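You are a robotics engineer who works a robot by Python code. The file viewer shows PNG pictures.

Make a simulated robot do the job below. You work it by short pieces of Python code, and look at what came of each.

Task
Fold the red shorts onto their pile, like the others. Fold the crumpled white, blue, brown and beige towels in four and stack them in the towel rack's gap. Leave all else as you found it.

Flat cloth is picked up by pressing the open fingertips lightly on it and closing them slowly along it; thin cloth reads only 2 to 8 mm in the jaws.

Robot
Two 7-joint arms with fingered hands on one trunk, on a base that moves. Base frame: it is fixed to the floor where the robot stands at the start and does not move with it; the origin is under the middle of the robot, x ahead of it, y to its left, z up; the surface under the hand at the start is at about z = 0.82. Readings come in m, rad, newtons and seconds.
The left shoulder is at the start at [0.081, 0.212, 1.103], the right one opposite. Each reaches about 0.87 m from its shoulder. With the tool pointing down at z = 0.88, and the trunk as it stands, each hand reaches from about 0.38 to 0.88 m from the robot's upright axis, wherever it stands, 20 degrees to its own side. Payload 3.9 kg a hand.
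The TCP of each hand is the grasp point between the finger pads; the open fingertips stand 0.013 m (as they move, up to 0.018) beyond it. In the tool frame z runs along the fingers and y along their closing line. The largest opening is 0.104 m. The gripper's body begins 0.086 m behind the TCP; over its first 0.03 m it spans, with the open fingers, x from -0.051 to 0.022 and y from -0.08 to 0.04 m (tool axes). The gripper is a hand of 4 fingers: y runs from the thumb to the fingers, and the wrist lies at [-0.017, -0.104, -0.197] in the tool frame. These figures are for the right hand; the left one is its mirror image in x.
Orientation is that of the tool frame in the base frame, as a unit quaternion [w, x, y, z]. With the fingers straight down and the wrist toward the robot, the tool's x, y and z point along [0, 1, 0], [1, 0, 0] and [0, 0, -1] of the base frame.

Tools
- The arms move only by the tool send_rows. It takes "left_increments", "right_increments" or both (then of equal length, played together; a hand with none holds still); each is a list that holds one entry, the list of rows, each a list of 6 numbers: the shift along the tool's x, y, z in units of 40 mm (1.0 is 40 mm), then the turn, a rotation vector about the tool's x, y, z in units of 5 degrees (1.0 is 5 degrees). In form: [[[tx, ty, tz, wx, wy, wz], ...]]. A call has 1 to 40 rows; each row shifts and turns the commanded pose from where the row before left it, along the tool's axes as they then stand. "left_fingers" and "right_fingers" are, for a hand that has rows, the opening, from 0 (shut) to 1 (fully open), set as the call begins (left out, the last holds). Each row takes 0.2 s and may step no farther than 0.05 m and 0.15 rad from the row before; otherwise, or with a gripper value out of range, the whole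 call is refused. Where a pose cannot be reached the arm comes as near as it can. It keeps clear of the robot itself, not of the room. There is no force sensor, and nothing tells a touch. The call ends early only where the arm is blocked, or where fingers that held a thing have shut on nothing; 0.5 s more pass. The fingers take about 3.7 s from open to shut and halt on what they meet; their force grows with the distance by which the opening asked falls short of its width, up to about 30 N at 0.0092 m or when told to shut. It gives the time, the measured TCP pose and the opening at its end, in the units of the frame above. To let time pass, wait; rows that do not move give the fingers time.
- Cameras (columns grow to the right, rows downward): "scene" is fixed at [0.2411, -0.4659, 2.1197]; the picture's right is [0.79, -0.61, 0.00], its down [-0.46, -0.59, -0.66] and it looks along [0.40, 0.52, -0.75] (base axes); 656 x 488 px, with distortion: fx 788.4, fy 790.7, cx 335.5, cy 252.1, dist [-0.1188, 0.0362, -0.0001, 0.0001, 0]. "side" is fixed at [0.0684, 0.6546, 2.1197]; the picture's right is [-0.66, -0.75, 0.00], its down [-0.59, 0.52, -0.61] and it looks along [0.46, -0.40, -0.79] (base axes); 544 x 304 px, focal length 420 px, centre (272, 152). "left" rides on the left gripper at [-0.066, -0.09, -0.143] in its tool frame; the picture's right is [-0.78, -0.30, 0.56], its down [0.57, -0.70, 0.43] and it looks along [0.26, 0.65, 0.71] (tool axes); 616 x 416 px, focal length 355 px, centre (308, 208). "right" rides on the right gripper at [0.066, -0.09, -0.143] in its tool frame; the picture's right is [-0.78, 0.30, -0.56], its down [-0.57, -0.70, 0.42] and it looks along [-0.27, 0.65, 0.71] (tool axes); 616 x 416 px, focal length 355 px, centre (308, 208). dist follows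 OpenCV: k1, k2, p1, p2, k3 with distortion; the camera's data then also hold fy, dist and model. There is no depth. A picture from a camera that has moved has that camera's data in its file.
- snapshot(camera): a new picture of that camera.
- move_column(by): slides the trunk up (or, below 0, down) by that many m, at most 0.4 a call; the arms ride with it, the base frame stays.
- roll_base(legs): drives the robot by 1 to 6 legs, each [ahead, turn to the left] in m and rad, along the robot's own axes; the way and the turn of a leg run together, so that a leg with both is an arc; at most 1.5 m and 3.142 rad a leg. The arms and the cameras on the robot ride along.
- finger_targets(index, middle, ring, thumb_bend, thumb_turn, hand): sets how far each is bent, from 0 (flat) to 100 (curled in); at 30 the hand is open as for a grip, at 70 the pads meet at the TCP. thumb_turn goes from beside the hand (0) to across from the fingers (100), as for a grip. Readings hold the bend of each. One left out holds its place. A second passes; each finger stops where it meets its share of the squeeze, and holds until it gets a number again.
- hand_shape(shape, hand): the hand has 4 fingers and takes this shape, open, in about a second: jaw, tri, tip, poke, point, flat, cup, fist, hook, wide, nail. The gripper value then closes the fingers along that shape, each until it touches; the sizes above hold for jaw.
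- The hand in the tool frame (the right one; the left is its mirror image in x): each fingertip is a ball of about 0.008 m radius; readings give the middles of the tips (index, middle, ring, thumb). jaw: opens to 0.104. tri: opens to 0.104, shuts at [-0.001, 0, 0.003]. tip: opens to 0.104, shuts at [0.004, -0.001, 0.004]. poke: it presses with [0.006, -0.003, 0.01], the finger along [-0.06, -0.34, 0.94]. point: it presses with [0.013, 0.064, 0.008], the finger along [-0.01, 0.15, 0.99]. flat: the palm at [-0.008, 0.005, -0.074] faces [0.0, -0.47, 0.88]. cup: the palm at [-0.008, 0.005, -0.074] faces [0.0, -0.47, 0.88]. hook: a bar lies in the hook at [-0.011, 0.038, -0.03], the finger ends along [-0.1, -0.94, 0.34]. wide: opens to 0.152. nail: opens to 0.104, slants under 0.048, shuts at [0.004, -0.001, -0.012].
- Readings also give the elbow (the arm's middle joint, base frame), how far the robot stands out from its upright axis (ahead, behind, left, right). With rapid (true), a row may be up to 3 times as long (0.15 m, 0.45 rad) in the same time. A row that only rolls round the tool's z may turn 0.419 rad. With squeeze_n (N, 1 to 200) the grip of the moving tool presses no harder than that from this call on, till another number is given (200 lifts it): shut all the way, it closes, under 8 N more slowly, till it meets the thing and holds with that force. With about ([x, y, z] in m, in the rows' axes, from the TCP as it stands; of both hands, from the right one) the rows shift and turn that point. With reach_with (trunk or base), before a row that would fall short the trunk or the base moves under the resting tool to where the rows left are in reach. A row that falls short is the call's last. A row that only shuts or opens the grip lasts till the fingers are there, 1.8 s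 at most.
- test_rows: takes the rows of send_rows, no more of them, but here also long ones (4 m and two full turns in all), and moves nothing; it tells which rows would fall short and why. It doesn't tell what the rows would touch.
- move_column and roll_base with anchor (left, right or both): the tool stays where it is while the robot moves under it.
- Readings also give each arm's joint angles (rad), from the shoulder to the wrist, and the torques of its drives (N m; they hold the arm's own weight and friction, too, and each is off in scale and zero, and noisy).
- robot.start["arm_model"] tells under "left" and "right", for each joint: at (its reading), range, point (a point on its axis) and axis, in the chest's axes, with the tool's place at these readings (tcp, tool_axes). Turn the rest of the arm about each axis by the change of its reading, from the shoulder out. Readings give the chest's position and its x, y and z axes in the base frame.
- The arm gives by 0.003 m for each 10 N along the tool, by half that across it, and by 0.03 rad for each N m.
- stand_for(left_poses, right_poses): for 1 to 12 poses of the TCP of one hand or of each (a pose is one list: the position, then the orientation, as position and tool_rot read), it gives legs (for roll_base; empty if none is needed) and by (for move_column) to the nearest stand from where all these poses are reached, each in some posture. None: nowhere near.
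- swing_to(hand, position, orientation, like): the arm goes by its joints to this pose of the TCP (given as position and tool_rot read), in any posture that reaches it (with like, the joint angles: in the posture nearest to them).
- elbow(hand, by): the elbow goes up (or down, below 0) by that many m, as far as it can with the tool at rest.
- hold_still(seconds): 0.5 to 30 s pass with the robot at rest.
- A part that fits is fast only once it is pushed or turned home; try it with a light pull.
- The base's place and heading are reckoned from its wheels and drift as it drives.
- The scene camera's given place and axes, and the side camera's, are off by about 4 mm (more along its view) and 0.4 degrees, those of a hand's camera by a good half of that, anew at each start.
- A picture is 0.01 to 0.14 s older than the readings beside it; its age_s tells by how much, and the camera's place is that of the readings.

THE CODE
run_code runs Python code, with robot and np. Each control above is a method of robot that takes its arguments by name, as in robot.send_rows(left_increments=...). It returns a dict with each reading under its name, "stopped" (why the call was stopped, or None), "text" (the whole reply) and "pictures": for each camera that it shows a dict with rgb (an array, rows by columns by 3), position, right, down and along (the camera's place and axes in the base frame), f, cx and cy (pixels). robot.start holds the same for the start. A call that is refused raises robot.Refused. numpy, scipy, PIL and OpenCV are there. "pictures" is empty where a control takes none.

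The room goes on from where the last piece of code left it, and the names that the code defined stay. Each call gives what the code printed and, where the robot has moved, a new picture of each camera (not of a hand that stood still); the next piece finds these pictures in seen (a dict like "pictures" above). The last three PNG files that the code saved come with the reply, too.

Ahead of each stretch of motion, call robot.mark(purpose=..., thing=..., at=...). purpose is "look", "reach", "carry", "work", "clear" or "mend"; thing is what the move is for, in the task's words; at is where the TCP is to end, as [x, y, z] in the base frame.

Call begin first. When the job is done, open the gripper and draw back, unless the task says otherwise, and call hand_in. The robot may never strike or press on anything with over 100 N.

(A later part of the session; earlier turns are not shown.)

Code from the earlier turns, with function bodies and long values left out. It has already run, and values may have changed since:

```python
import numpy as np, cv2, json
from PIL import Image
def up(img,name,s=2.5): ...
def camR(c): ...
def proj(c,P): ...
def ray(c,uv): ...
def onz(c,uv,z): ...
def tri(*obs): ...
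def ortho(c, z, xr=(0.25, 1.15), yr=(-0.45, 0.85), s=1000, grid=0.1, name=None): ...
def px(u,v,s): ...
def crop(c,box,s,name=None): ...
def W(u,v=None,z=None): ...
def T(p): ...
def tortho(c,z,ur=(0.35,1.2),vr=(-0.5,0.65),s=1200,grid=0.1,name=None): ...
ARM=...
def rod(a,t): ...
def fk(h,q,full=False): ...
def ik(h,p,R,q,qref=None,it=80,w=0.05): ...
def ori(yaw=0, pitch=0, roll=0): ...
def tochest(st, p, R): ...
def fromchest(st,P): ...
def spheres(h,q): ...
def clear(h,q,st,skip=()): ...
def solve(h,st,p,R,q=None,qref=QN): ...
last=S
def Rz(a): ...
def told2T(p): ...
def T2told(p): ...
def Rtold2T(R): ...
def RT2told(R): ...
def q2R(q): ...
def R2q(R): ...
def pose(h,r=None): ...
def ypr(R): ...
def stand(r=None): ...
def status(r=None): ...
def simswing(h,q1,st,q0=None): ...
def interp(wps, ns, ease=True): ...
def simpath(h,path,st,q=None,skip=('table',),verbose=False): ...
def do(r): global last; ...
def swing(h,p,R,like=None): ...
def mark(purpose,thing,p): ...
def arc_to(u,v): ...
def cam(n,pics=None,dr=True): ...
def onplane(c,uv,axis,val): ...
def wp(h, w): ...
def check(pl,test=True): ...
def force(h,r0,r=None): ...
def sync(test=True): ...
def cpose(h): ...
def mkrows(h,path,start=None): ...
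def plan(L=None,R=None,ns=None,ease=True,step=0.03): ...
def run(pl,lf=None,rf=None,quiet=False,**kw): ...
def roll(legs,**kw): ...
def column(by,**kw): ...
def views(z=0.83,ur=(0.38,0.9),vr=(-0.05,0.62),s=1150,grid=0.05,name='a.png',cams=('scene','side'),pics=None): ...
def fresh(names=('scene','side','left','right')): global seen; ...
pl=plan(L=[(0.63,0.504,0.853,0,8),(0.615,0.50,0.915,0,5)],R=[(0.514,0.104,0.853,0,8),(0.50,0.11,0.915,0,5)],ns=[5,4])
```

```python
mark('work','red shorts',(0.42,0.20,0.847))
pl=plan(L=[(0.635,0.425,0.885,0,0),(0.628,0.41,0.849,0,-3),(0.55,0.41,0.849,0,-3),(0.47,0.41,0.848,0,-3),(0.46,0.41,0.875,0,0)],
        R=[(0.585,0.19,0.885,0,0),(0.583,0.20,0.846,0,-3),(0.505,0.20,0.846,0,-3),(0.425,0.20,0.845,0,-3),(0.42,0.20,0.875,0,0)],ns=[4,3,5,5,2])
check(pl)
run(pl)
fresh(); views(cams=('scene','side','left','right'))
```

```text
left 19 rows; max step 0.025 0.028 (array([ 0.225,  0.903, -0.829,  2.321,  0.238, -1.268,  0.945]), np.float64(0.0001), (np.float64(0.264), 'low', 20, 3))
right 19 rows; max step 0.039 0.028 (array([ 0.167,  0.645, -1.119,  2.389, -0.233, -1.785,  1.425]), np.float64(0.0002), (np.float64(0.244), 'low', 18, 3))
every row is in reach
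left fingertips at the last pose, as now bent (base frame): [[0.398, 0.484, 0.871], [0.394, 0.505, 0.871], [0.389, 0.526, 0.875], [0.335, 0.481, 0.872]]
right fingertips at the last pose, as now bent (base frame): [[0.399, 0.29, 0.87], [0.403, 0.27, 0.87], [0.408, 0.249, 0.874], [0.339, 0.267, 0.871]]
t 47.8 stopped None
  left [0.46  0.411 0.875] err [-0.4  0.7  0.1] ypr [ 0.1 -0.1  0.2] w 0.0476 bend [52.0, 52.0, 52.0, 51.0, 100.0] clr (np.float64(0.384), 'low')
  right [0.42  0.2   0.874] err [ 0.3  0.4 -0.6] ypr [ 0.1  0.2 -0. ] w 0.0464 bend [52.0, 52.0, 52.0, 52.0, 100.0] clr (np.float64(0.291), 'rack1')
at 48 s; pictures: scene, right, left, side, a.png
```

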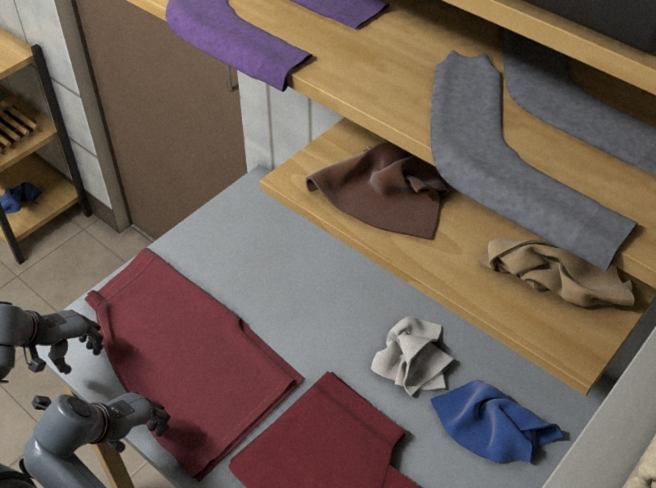

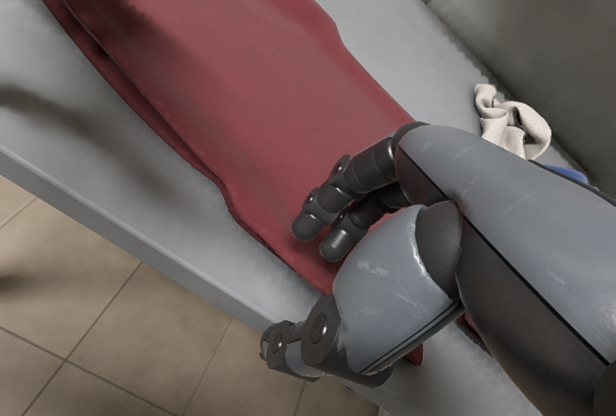

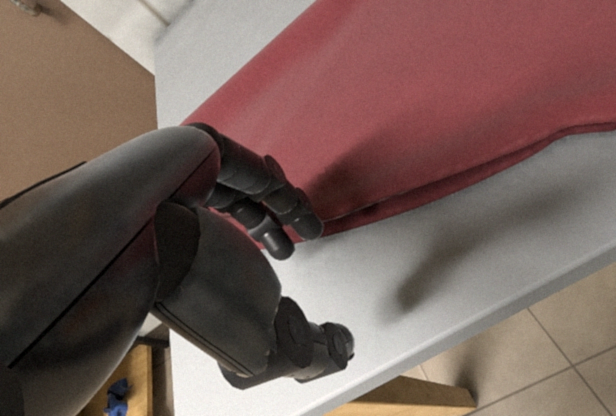

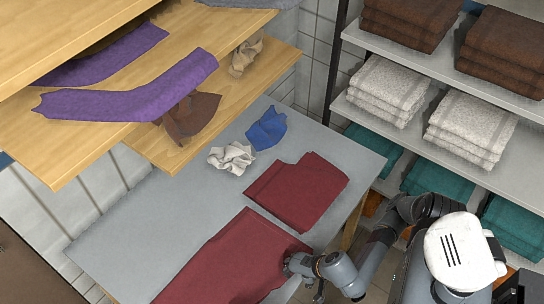

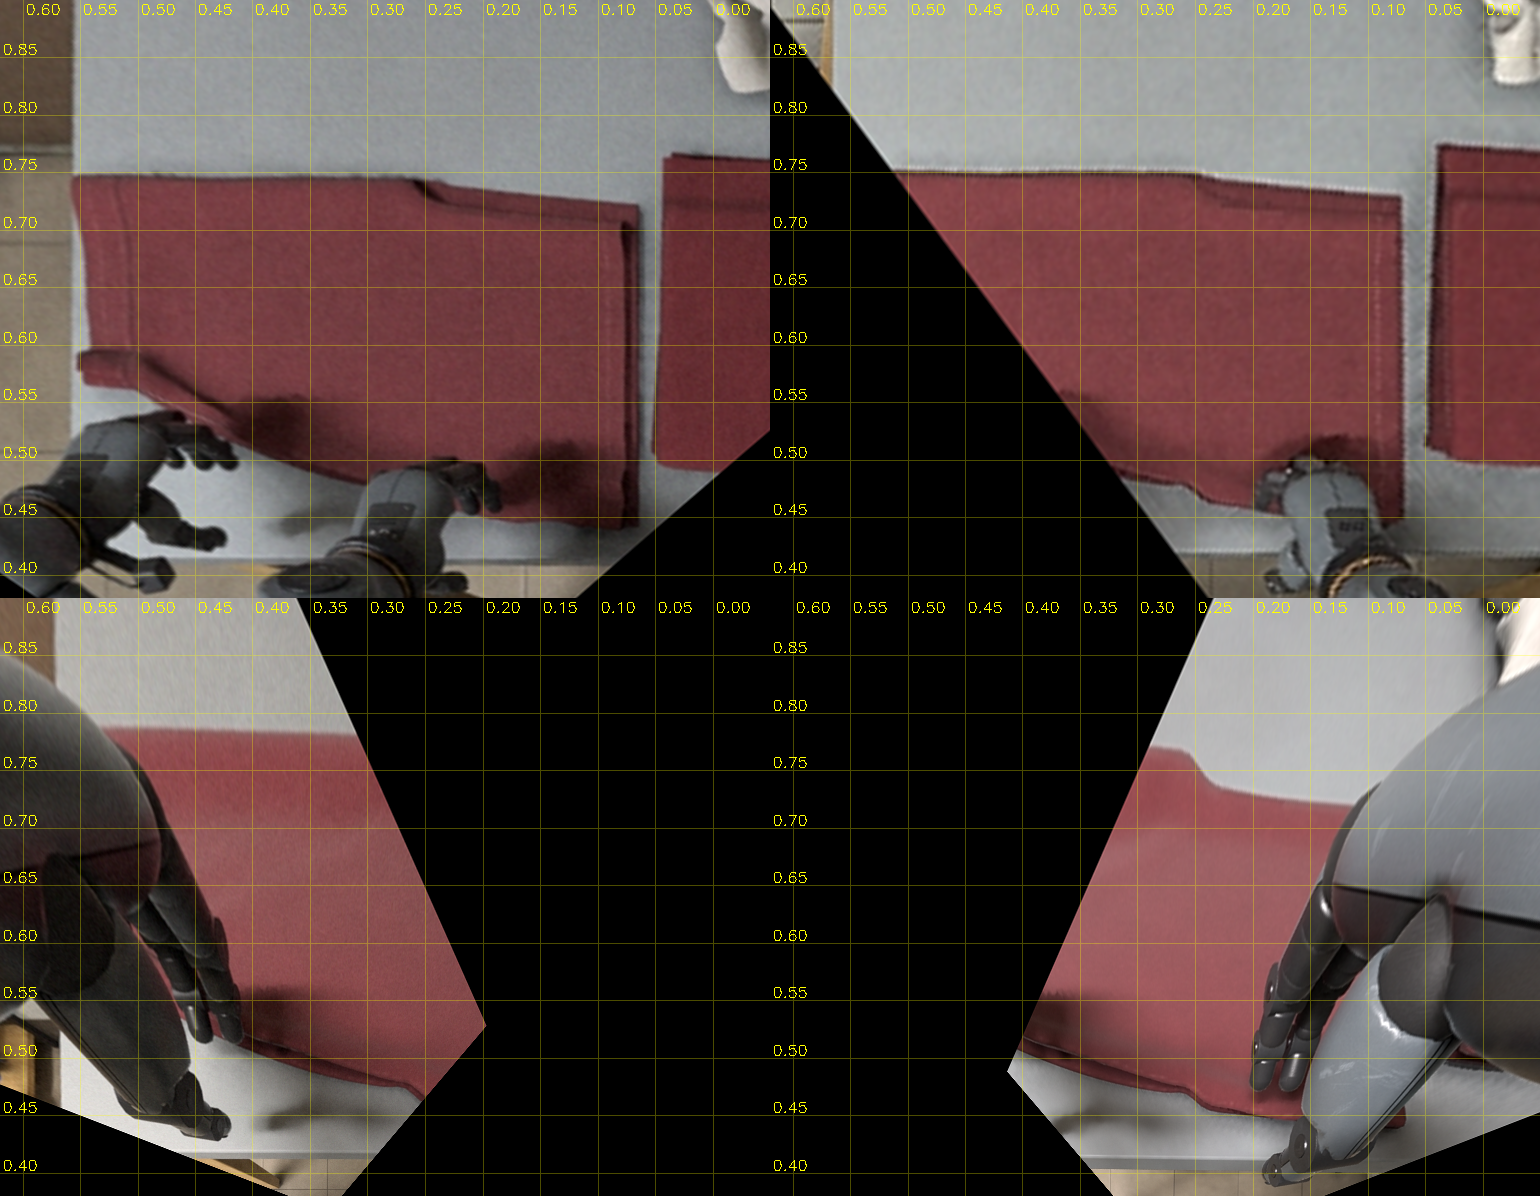

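```python
crop(seen['scene'],(60,230,200,340),9,'a.png')
QE=np.array([0.3,0.8,-0.65,1.8,0.15,-1.1,0.9])
def torso(h,q):
    sp=spheres(h,q)[5:]; C=sp[:,:3]; lo=np.array([-0.12,-0.17,-0.5]); hi=np.array([0.13,0.17,0.08])
    return (np.linalg.norm(np.maximum(np.maximum(lo-C,C-hi),0),axis=1)-sp[:,3]).min()
def margin(h,st,w):
    p,R=wp(h,w); q,e=ik(h,*tochest(st,p,R),QE,QE,it=45); rng=ARM[h]['rng']
    m=min(q[3]-0.45,2.5-q[3],2.0+q[5],q[1]+0.4,3.0-abs(q[6]),torso(h,q)*8,clear(h,q,st,('table',))[0]*8)
    return (m if e<2e-3 else -e*20),q
PS=[('left',(0.722,0.52,0.84,-90)),('right',(0.595,0.515,0.84,90)),('left',(0.722,0.06,0.85,-90)),('right',(0.595,0.06,0.85,90)),
    ('left',(0.715,0.25,0.84,-90)),('right',(0.50,0.25,0.84,-30)),('left',(0.68,0.01,1.10,-15,25)),('right',(0.68,-0.21,1.10,30,25)),('left',(0.52,0.01,0.86,-10,10)),('right',(0.52,-0.21,0.86,45,10))]
res=[]
for u in (0.12,0.16,0.2):
  for hd in (-15,-3,13):
    for cz in (1.216,1.29):
        st=(u,0.187+(u-0.043)*np.tan(np.radians((13.7+hd)/2)),hd,cz); ms=[margin(h,st,w)[0] for h,w in PS]; res.append((min(ms),np.round(st,3),np.round(ms,2)))
for r_ in sorted(res,key=lambda r:-r[0])[:10]: print(r_)
```

```text
(np.float64(-0.384), array([ 0.16 ,  0.198, -3.   ,  1.216]), array([ 0.43,  0.07,  0.54,  0.42,  0.72, -0.38,  0.36,  0.43, -0.09,  0.44]))
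(np.float64(-0.384), array([ 0.16 ,  0.215, 13.   ,  1.216]), array([ 0.41,  0.54,  0.06,  0.25,  0.58, -0.38,  0.16,  0.39, -0.27, -0.23]))
(np.float64(-0.384), array([ 0.2  ,  0.202, -3.   ,  1.216]), array([ 0.48,  0.15,  0.54,  0.28,  0.68, -0.38,  0.27,  0.33, -0.24,  0.6 ]))
(np.float64(-0.384), array([ 0.2  ,  0.202, -3.   ,  1.29 ]), array([ 0.58,  0.07,  0.54,  0.44,  0.85, -0.38,  0.42,  0.63, -0.38,  0.59]))
(np.float64(-0.384), array([ 0.2  ,  0.224, 13.   ,  1.216]), array([ 0.43,  0.6 ,  0.17,  0.13,  0.67, -0.38,  0.12,  0.33, -0.38, -0.23]))
(np.float64(-0.4964985474592851), array([ 0.12 ,  0.194, -3.   ,  1.216]), array([ 0.4 , -0.5 ,  0.52,  0.58,  0.68, -0.22,  0.45,  0.54,  0.06,  0.59]))
(np.float64(-0.6356333091881958), array([ 0.12 ,  0.205, 13.   ,  1.216]), array([ 0.11,  0.48, -0.64,  0.38,  0.48, -0.26,  0.19,  0.47,  0.02, -0.17]))
(np.float64(-0.6565023217893245), array([ 0.16 ,  0.198, -3.   ,  1.29 ]), array([ 0.53, -0.66,  0.52,  0.58,  0.83, -0.38,  0.48,  0.51, -0.2 ,  0.66]))
(np.float64(-0.6612326962610499), array([ 0.2  ,  0.224, 13.   ,  1.29 ]), array([ 0.53,  0.55,  0.05,  0.28,  0.6 , -0.38,  0.15,  0.69, -0.44, -0.66]))
(np.float64(-1.252603600549306), array([ 0.16 ,  0.215, 13.   ,  1.29 ]), array([ 0.33,  0.49, -1.25,  0.4 ,  0.49, -0.38,  0.17,  0.73, -0.3 , -0.09]))
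at 48 s; pictures: a.png
```

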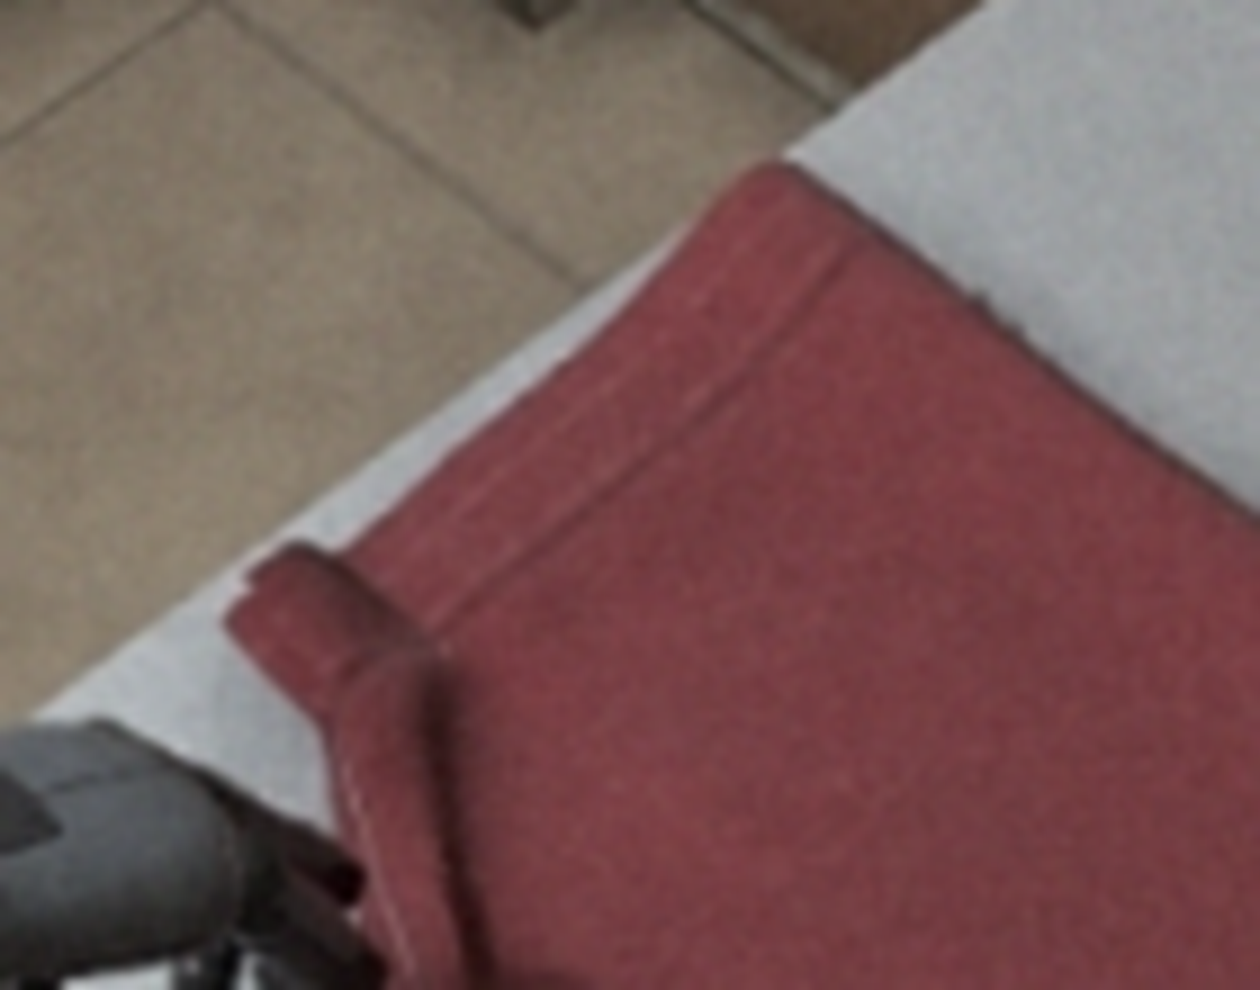

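```python
def P7(h,w):
    p,R=wp(h,w); return [float(a) for a in T2told(p)]+R2q(RT2told(R))
def standfor(PS):
    kw={}
    for h in ('left','right'):
        l=[P7(h,w) for hh,w in PS if hh==h]
        if l: kw[h+'_poses']=l
    r=robot.stand_for(**kw); print(r['text']); 
    if r.get('legs') is not None:
        st=list(stand())
        for a,t in r['legs']:
            d=a*(np.sinc(t/2/np.pi)); hd=np.radians(st[2])+t/2; st[0]+=d*np.cos(hd); st[1]+=d*np.sin(hd); st[2]+=np.degrees(t)
        print(np.round(st,3))
    return r
r_=standfor(PS[:4]); r_=standfor(PS[4:]); r_=standfor(PS)
QU=np.array([0.9,1.2,-1.3,2.0,0.6,-1.0,1.1])
def margin(h,st,w):
    best=(-9,None)
    for Q in (QE,QU):
        p,R=wp(h,w); q,e=ik(h,*tochest(st,p,R),Q,Q,it=45)
        m=min(q[3]-0.45,2.5-q[3],2.0+q[5],q[1]+0.4,3.0-abs(q[6]),torso(h,q)*8+0.1,clear(h,q,st,('table',))[0]*8)
        m=(m if e<2e-3 else -e*20)
        if m>best[0]: best=(m,q)
    return best
for st in [(0.16,0.205,3,1.216),(0.15,0.2,0,1.216),(0.14,0.21,5,1.216)]:
    print(st,np.round([margin(h,st,w)[0] for h,w in PS],2),margin('right',st,(0.5,0.25,0.84,0)))
```

```text
legs: [[0.0, -0.321], [0.2372, 0.0], [0.0, 0.321]]
by: -0.2
[ 0.279  0.168 13.696  1.216]
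legs: [[0.15, 0.0], [0.0, -0.262]]
by: -0.2
[ 0.188  0.223 -1.315  1.216]
legs: [[0.15, 0.0], [0.0, -0.262]]
by: -0.2
[ 0.188  0.223 -1.315  1.216]
(0.16, 0.205, 3, 1.216) [ 0.67  0.41  0.54  0.35  0.91 -0.28  0.47  0.47  0.13  0.66] (np.float64(0.18276787661609342), array([ 0.664,  0.554, -1.587,  2.236, -0.004, -1.775,  1.809]))
(0.15, 0.2, 0, 1.216) [ 0.67  0.28  0.54  0.42  0.9  -0.28  0.47  0.52  0.27  0.65] (np.float64(0.2562779660491714), array([ 0.708,  0.499, -1.582,  2.181,  0.035, -1.744,  1.78 ]))
(0.14, 0.21, 5, 1.216) [ 0.61  0.46  0.41  0.4   0.88 -0.18  0.55  0.53  0.24  0.7 ] (np.float64(0.2560683033516624), array([ 0.669,  0.618, -1.549,  2.244,  0.024, -1.739,  1.81 ]))
at 48 s; pictures: scene, side
```

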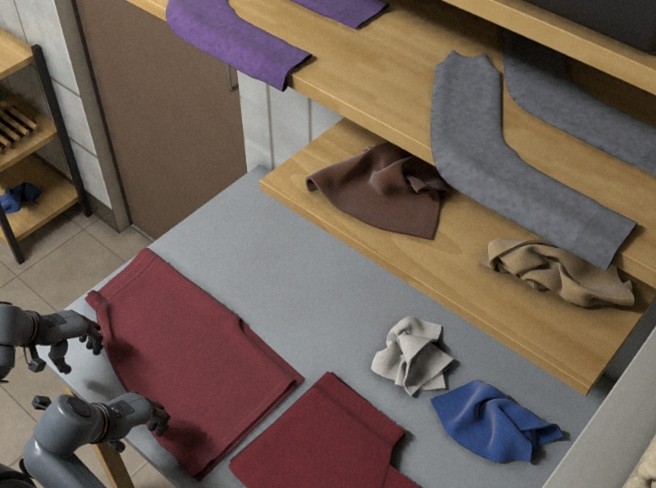

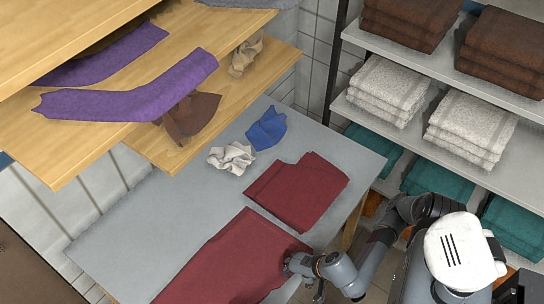

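```python
mark('reach','red shorts',(0.59,0.52,0.885))
pl=plan(L=[(0.53,0.50,0.895,0,0),(0.585,0.525,0.888,0,0)],ns=[4,3]); run(pl)
fresh(('left',)); crop(seen['left'],(230,200,530,416),5,'a.png')
```

```text
t 49.6 stopped None
  left [0.586 0.525 0.888] err [ 0.5  0.  -0.3] ypr [-0.  -0.2  0.1] w 0.0476 bend [52.0, 52.0, 52.0, 51.0, 100.0] clr (np.float64(0.354), 'low')
at 50 s; pictures: scene, left, side, a.png
```

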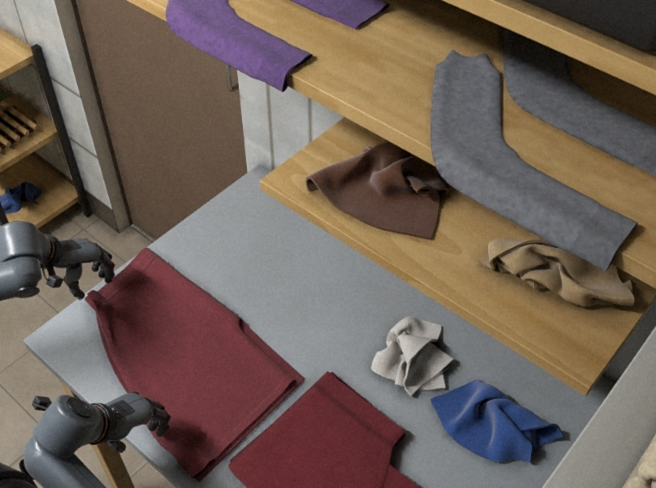

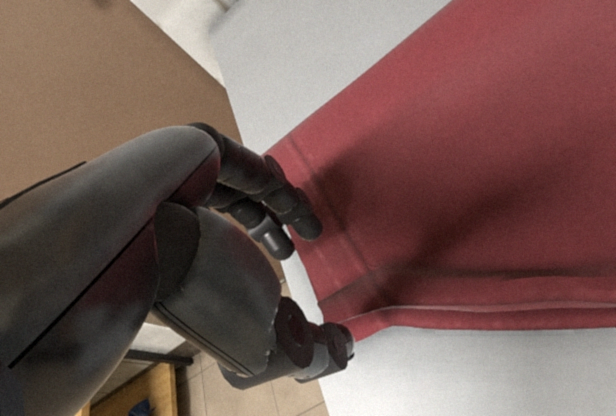

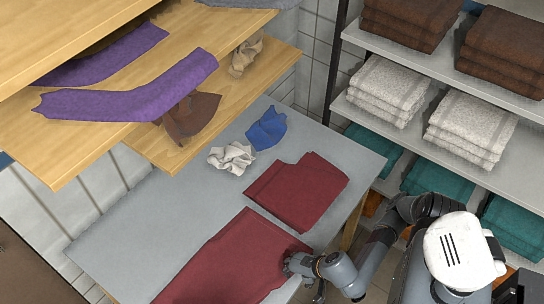

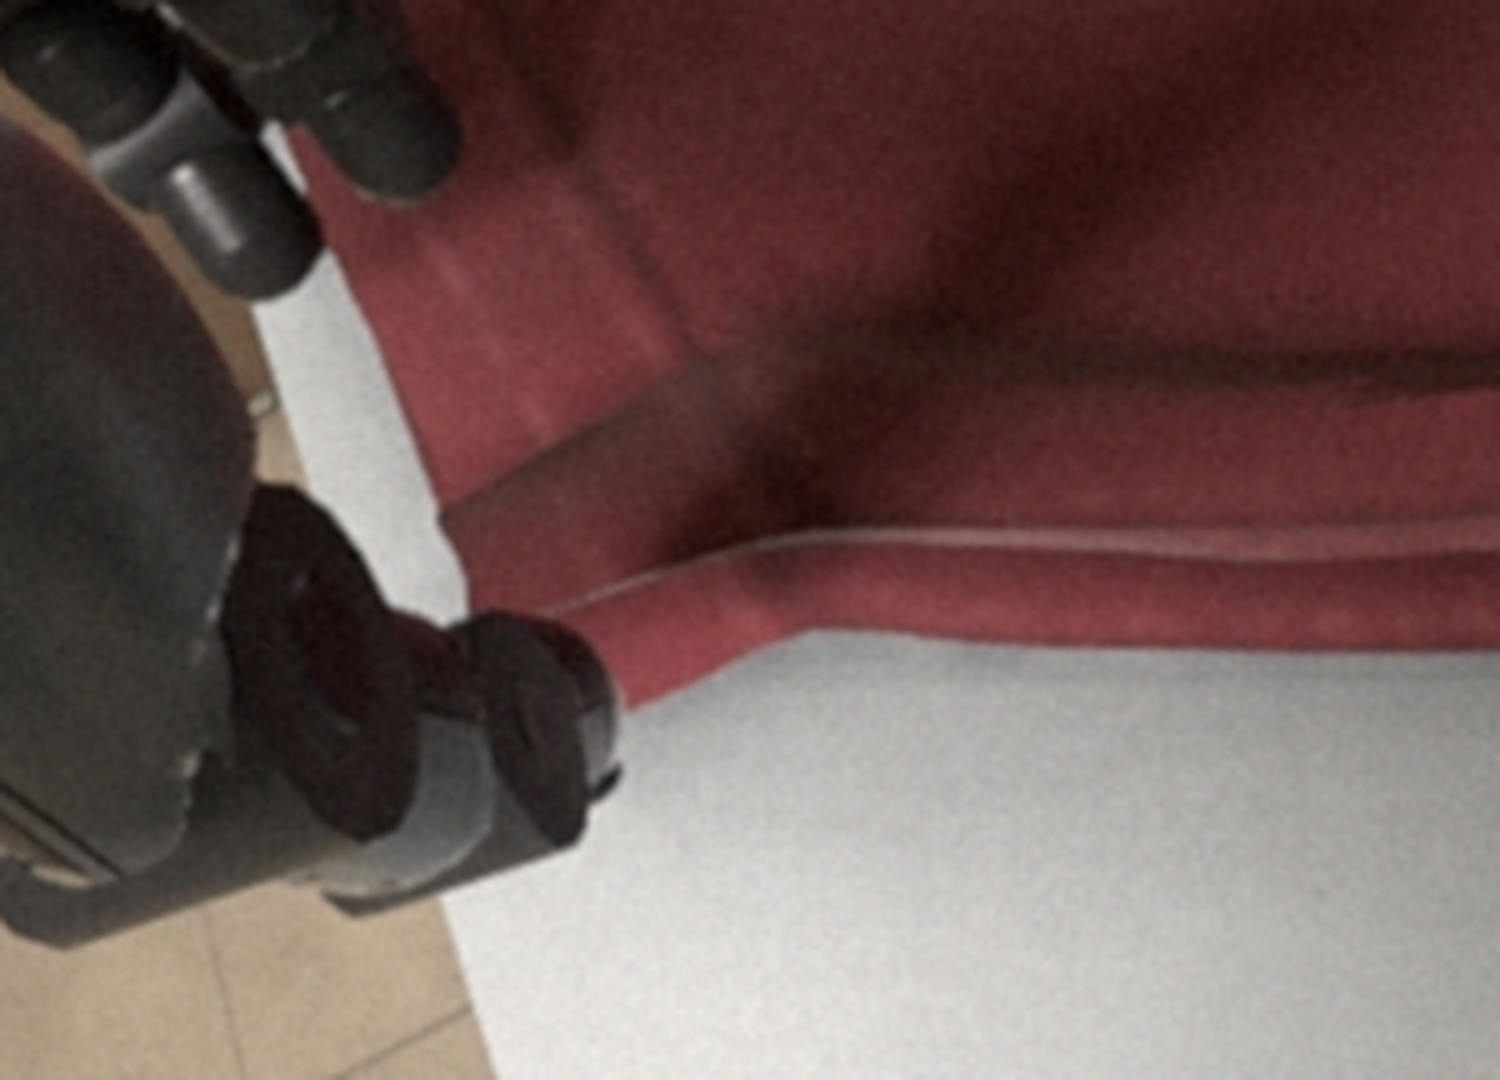

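```python
mark('reach','red shorts',(0.725,0.515,0.875))
roll([[0.11,np.radians(-10.5)]])
pl=plan(L=[(0.74,0.50,0.90,-55,0),(0.727,0.515,0.878,-90,0)],R=[(0.56,0.35,0.90,45,0),(0.603,0.513,0.878,90,0)],ns=[9,9])
check(pl)
```

```text
t 51.4 stopped None stand [0.15  0.203 3.409 1.216] out [0.67, 0.24, 0.51, 0.44]
  left [0.745 0.439 0.889] ypr [-10.2  -0.1   0.1] w 0.0476 bend [52.0, 52.0, 52.0, 51.0, 100.0] q [ 0.48  0.91 -0.69  1.88  0.63 -1.08  0.65] clr (np.float64(0.217), 'low', 21)
  right [0.524 0.149 0.875] ypr [-10.2   0.2  -0. ] w 0.0464 bend [52.0, 52.0, 52.0, 52.0, 100.0] q [ 0.16  0.64 -1.12  2.38 -0.25 -1.78  1.42] clr (np.float64(0.275), 'rack1', 5)
left 18 rows; max step 0.009 0.102 (array([ 0.757,  0.93 , -0.641,  1.291,  1.774, -1.431, -1.338]), np.float64(0.0001), (np.float64(0.223), 'low', 21, 0))
right 18 rows; max step 0.027 0.125 (array([ 1.088, -0.025, -1.157,  1.245,  1.085, -0.97 , -0.172]), np.float64(0.0), (np.float64(0.199), 'low', 15, 15))
every row is in reach
left fingertips at the last pose, as now bent (base frame): [[0.602, 0.614, 0.874], [0.622, 0.618, 0.874], [0.643, 0.623, 0.878], [0.598, 0.678, 0.875]]
right fingertips at the last pose, as now bent (base frame): [[0.469, 0.646, 0.874], [0.489, 0.651, 0.874], [0.51, 0.655, 0.877], [0.491, 0.587, 0.875]]
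at 51 s; pictures: scene, right, left, side
```

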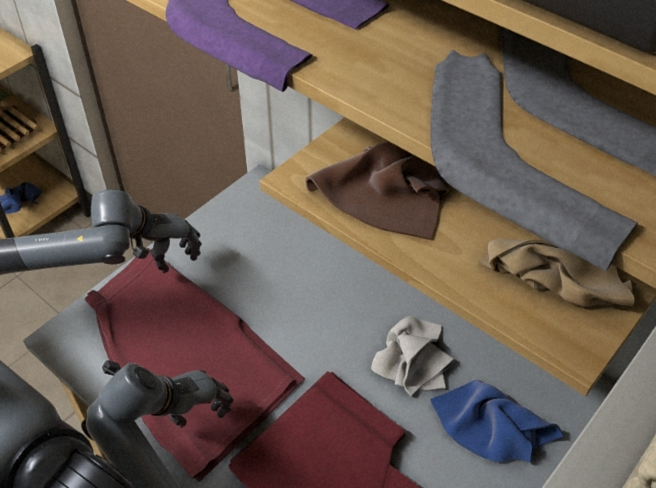

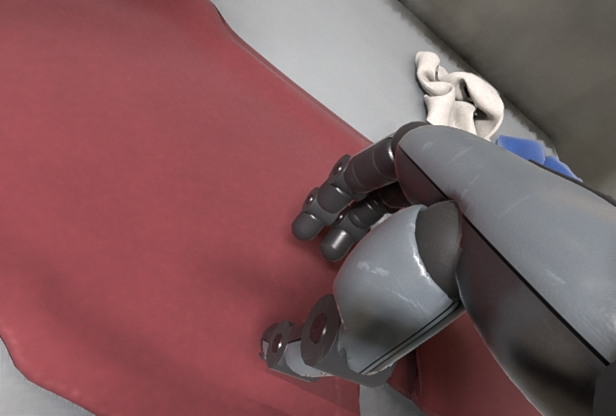

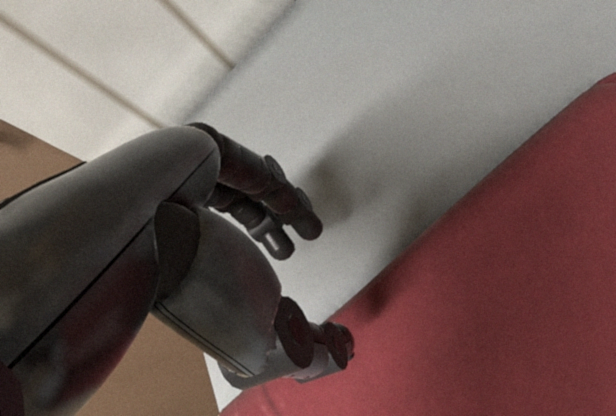

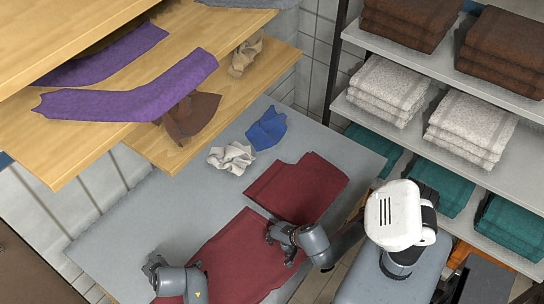

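```python
def simtraj(h,path,st,q=None):
    q=np.array(last[h+'_joint angles']) if q is None else q; out=[]
    for p,R in path:
        q,e=ik(h,*tochest(st,p,R),q,None,it=30); out.append(q)
    return out
def armgap(pl):
    st=stand(); n=len(list(pl.values())[0])
    Q={h:(simtraj(h,pl[h],st) if h in pl else [np.array(last[h+'_joint angles'])]*n) for h in ('left','right')}
    best=(9,)
    for i in range(n):
        a=spheres('left',Q['left'][i]); b=spheres('right',Q['right'][i])
        D=np.linalg.norm(a[:,None,:3]-b[None,:,:3],axis=2)-a[:,None,3]-b[None,:,3]
        if D.min()<best[0]: best=(round(float(D.min()),3),i,np.unravel_index(D.argmin(),D.shape))
    return best
def check(pl,test=True):
    st=stand()
    for h,path in pl.items():
        rows=np.array(mkrows(h,path)); q,e,w=simpath(h,path,st)
        print(h,len(rows),'rows; max step %.3f %.3f'%(np.linalg.norm(rows[:,:3],axis=1).max()*0.04,np.linalg.norm(rows[:,3:],axis=1).max()*np.radians(5)),q.round(2),'err',e,'clr',float(w[0]),w[1:])
    g=armgap(pl); print('arm gap',g[0],g[1],[int(a) for a in g[2]])
    if test:
        r=robot.test_rows(**{h+'_increments':[mkrows(h,p)] for h,p in pl.items()}); t=r['text']; print(t[:t.find('left fingertips') if 'left fingertips' in t else t.find('right fingertips')][:700]); return 'every row is in reach' in t
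    return True
check(pl,False)
run(pl)
fresh(); views(z=0.828,ur=(0.5,0.82),vr=(0.35,0.65),s=2200,grid=0.02,cams=('scene','side','left','right'))
```

```text
left 18 rows; max step 0.009 0.102 [ 0.76  0.93 -0.64  1.29  1.77 -1.43 -1.34] err 0.0001 clr 0.223 ('low', 21, 0)
right 18 rows; max step 0.027 0.125 [ 1.09 -0.02 -1.16  1.25  1.08 -0.97 -0.17] err 0.0 clr 0.199 ('low', 15, 15)
arm gap 0.046 17 [21, 18]
t 55.4 stopped None
  left [0.728 0.516 0.878] err [ 0.6  0.6 -0.2] ypr [-90.2   0.1   0.1] w 0.0476 bend [52.0, 52.0, 52.0, 51.0, 100.0] clr (np.float64(0.276), 'low')
  right [0.603 0.513 0.878] err [0.  0.5 0. ] ypr [89.8  0.1  0.2] w 0.0464 bend [52.0, 52.0, 52.0, 52.0, 100.0] clr (np.float64(0.199), 'low')
at 55 s; pictures: scene, right, left, side, a.png
```

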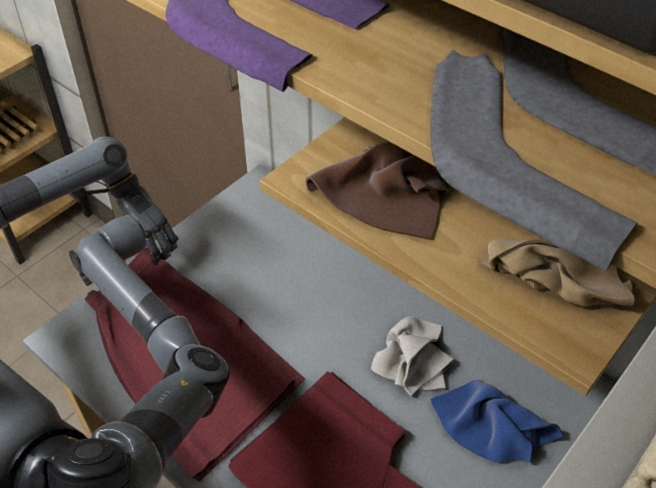

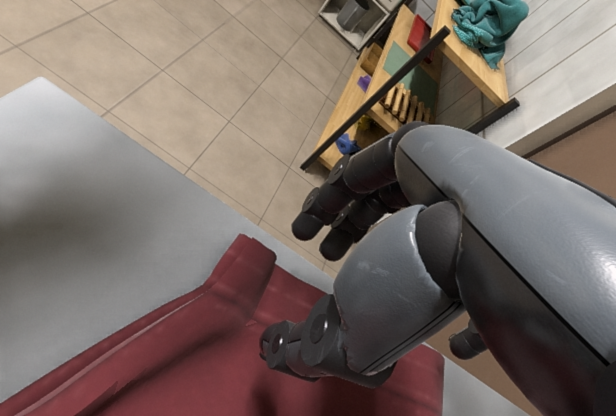

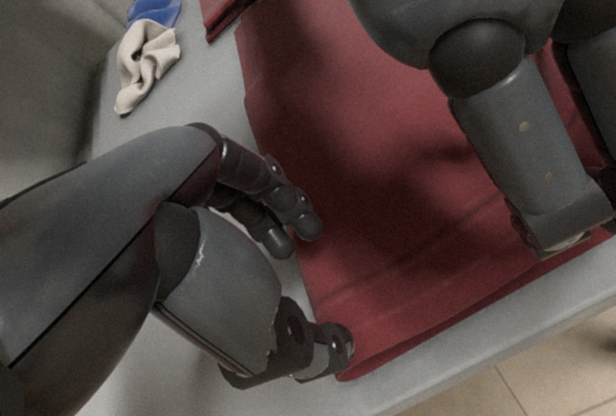

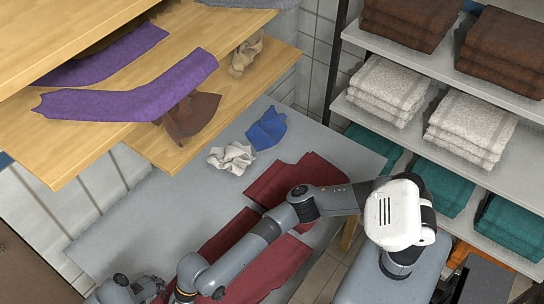

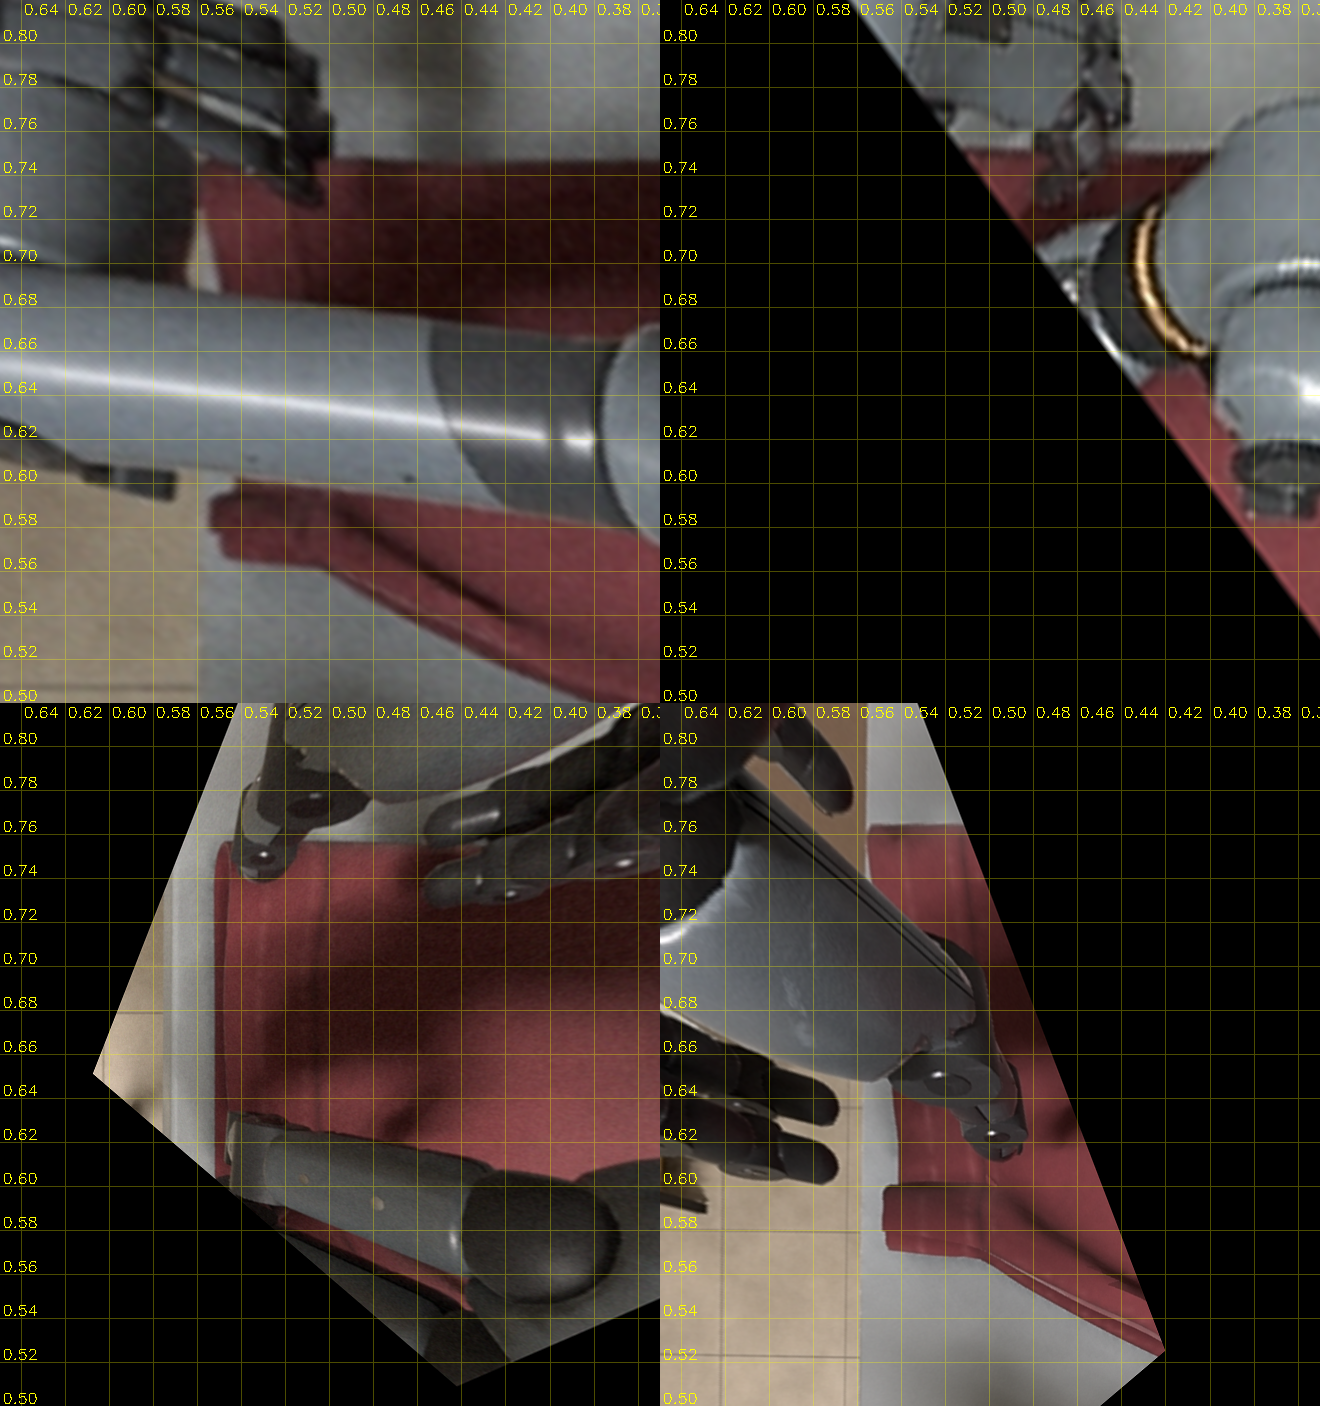

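```python
mark('work','red shorts',(0.727,0.497,0.837))
pl=plan(L=[(0.727,0.520,0.836,-90)],R=[(0.605,0.514,0.833,90)],ns=[5]); run(pl)
print(last['left_fingertips'],last['right_fingertips'])
```

```text
t 56.9 stopped None
  left [0.727 0.519 0.84 ] err [-0.  -1.4  3.9] ypr [-90.2   0.4   0.4] w 0.0476 bend [52.0, 52.0, 52.0, 51.0, 100.0] clr (np.float64(0.29), 'low')
  right [0.605 0.514 0.836] err [ 0.2 -0.2  2.6] ypr [89.8 -0.1 -0.2] w 0.0464 bend [52.0, 52.0, 52.0, 52.0, 100.0] clr (np.float64(0.213), 'low')
[[-0.0097, 0.0316, 0.0034], [0.0115, 0.031, 0.0029], [0.0318, 0.0307, 0.0007], [0.0003, -0.032, 0.0028]] [[0.0106, 0.0308, 0.0033], [-0.0107, 0.0308, 0.0045], [-0.0323, 0.0313, 0.0005], [0.0003, -0.032, 0.0029]]
at 57 s; pictures: scene, right, left, side
```

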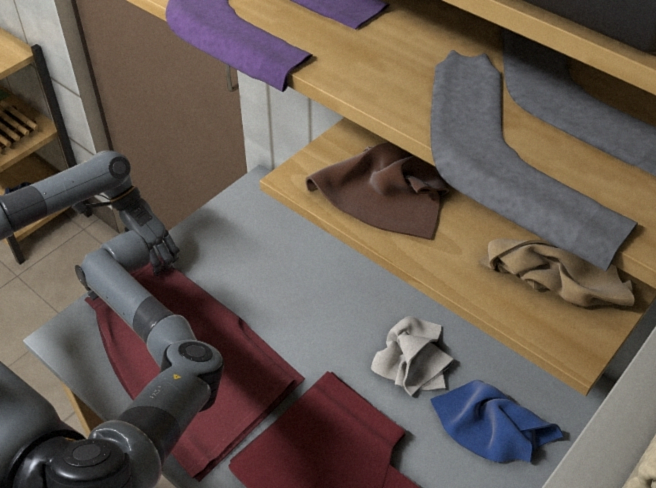

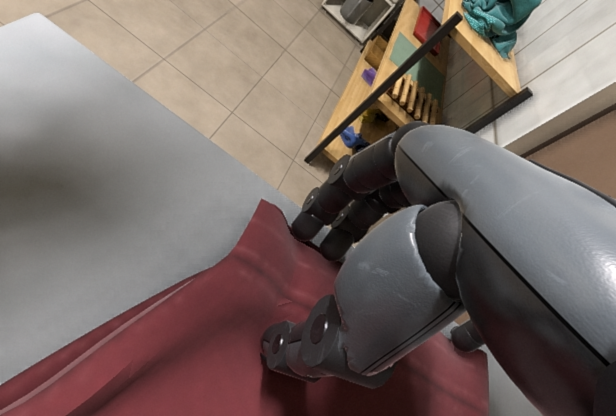

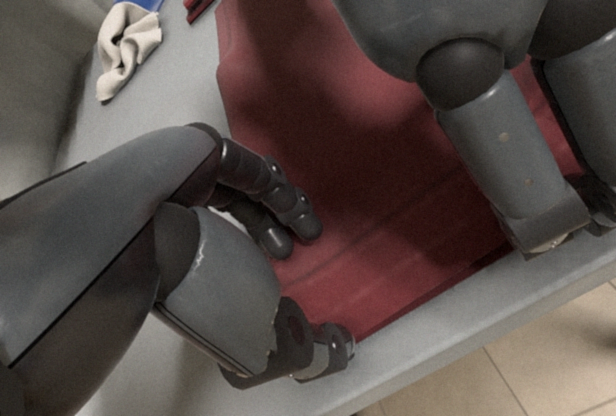

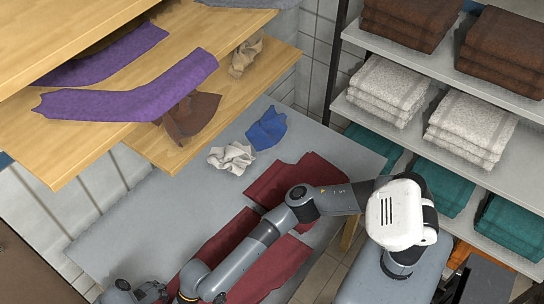

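```python
pl=plan(L=[(0.727,0.517,0.836,-90),(0.727,0.498,0.836,-90),(0.727,0.498,0.836,-90)],R=[(0.605,0.511,0.8325,90),(0.605,0.492,0.8325,90),(0.605,0.492,0.8325,90)],ns=[1,7,2],ease=False)
run(pl,lf=0,rf=0)
mark('work','red shorts',(0.727,0.065,0.86))
pl=plan(L=[(0.727,0.475,0.875,-90),(0.727,0.38,0.96,-90)],R=[(0.605,0.47,0.872,90),(0.605,0.375,0.957,90)],ns=[3,5]); run(pl)
```

```text
t 59.4 stopped None
  left [0.726 0.497 0.841] err [-0.8 -1.2  4.6] ypr [-90.2   0.1   0.1] w 0.0031 bend [70.0, 70.0, 71.0, 66.0, 100.0] clr (np.float64(0.27), 'low')
  right [0.605 0.492 0.837] err [0.4 0.  4.5] ypr [89.8  0.1 -0.5] w 0.0 bend [70.0, 70.0, 71.0, 67.0, 100.0] clr (np.float64(0.202), 'low')
t 61.5 stopped None
  left [0.727 0.379 0.96 ] err [ 0.  -0.9  0.4] ypr [-90.1  -0.1   0. ] w 0.0 bend [67.0, 70.0, 72.0, 68.0, 100.0] clr (np.float64(0.128), 'low')
  right [0.606 0.374 0.957] err [ 0.7 -1.2 -0.2] ypr [89.8  0.1 -0.4] w 0.0 bend [70.0, 70.0, 72.0, 67.0, 100.0] clr (np.float64(0.139), 'low')
at 62 s; pictures: scene, right, left, side
```

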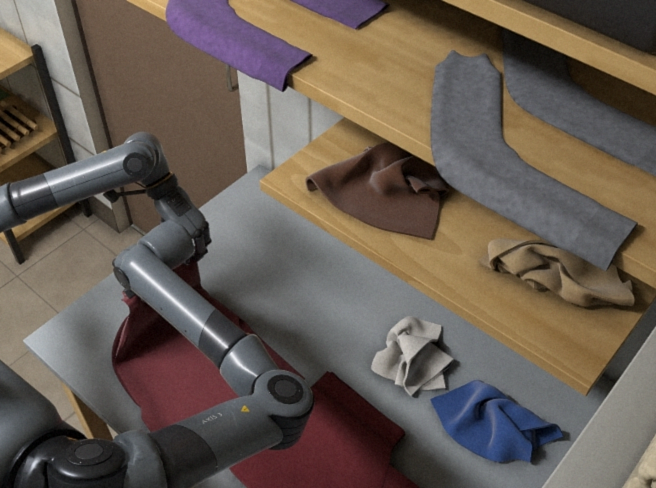

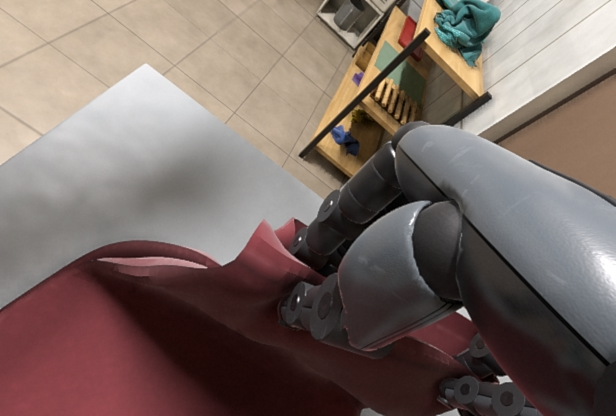

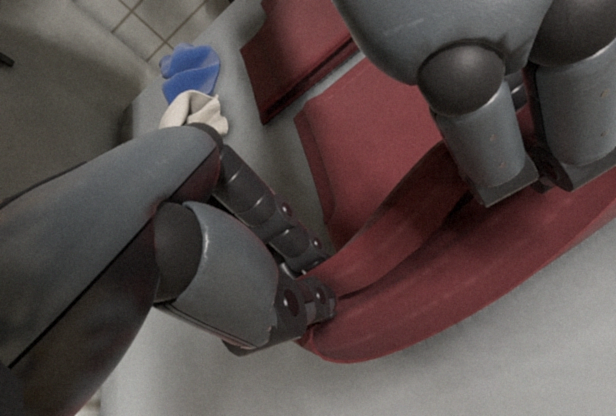

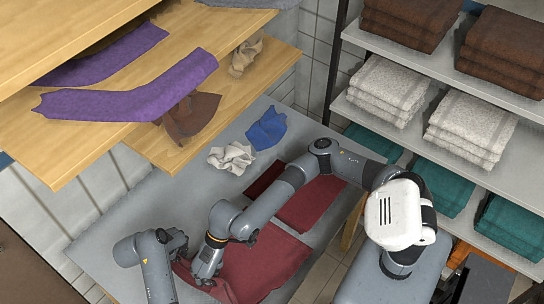

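```python
pl=plan(L=[(0.725,0.27,0.975,-90),(0.724,0.14,0.92,-90),(0.724,0.075,0.872,-90)],R=[(0.604,0.265,0.972,90),(0.603,0.135,0.917,90),(0.603,0.07,0.869,90)],ns=[4,5,4])
if check(pl): run(pl)
fresh(); views(z=0.835,ur=(0.4,0.85),vr=(-0.1,0.45),s=1400,cams=('scene','side','left','right'))
```

```text
left 13 rows; max step 0.032 0.000 [ 1.08  0.18 -1.    1.17  1.38 -1.08 -0.67] err 0.0 clr 0.024 ('low', 15, 7)
right 13 rows; max step 0.032 0.000 [ 0.61  1.31 -0.93  2.15  1.68 -0.86 -0.75] err 0.0002 clr 0.137 ('low', 15, 0)
arm gap 0.045 2 [18, 18]
every row is in reach

t 64.9 stopped None
  left [0.723 0.075 0.871] err [-1.2  0.1 -0.8] ypr [-90.   -0.   -0.2] w 0.0 bend [67.0, 70.0, 72.0, 68.0, 100.0] clr (np.float64(0.052), 'low')
  right [0.603 0.069 0.869] err [ 0.4 -0.6 -0.2] ypr [89.8 -0.2 -0.1] w 0.0 bend [70.0, 70.0, 72.0, 67.0, 100.0] clr (np.float64(0.156), 'rack2')
at 65 s; pictures: scene, right, left, side, a.png
```

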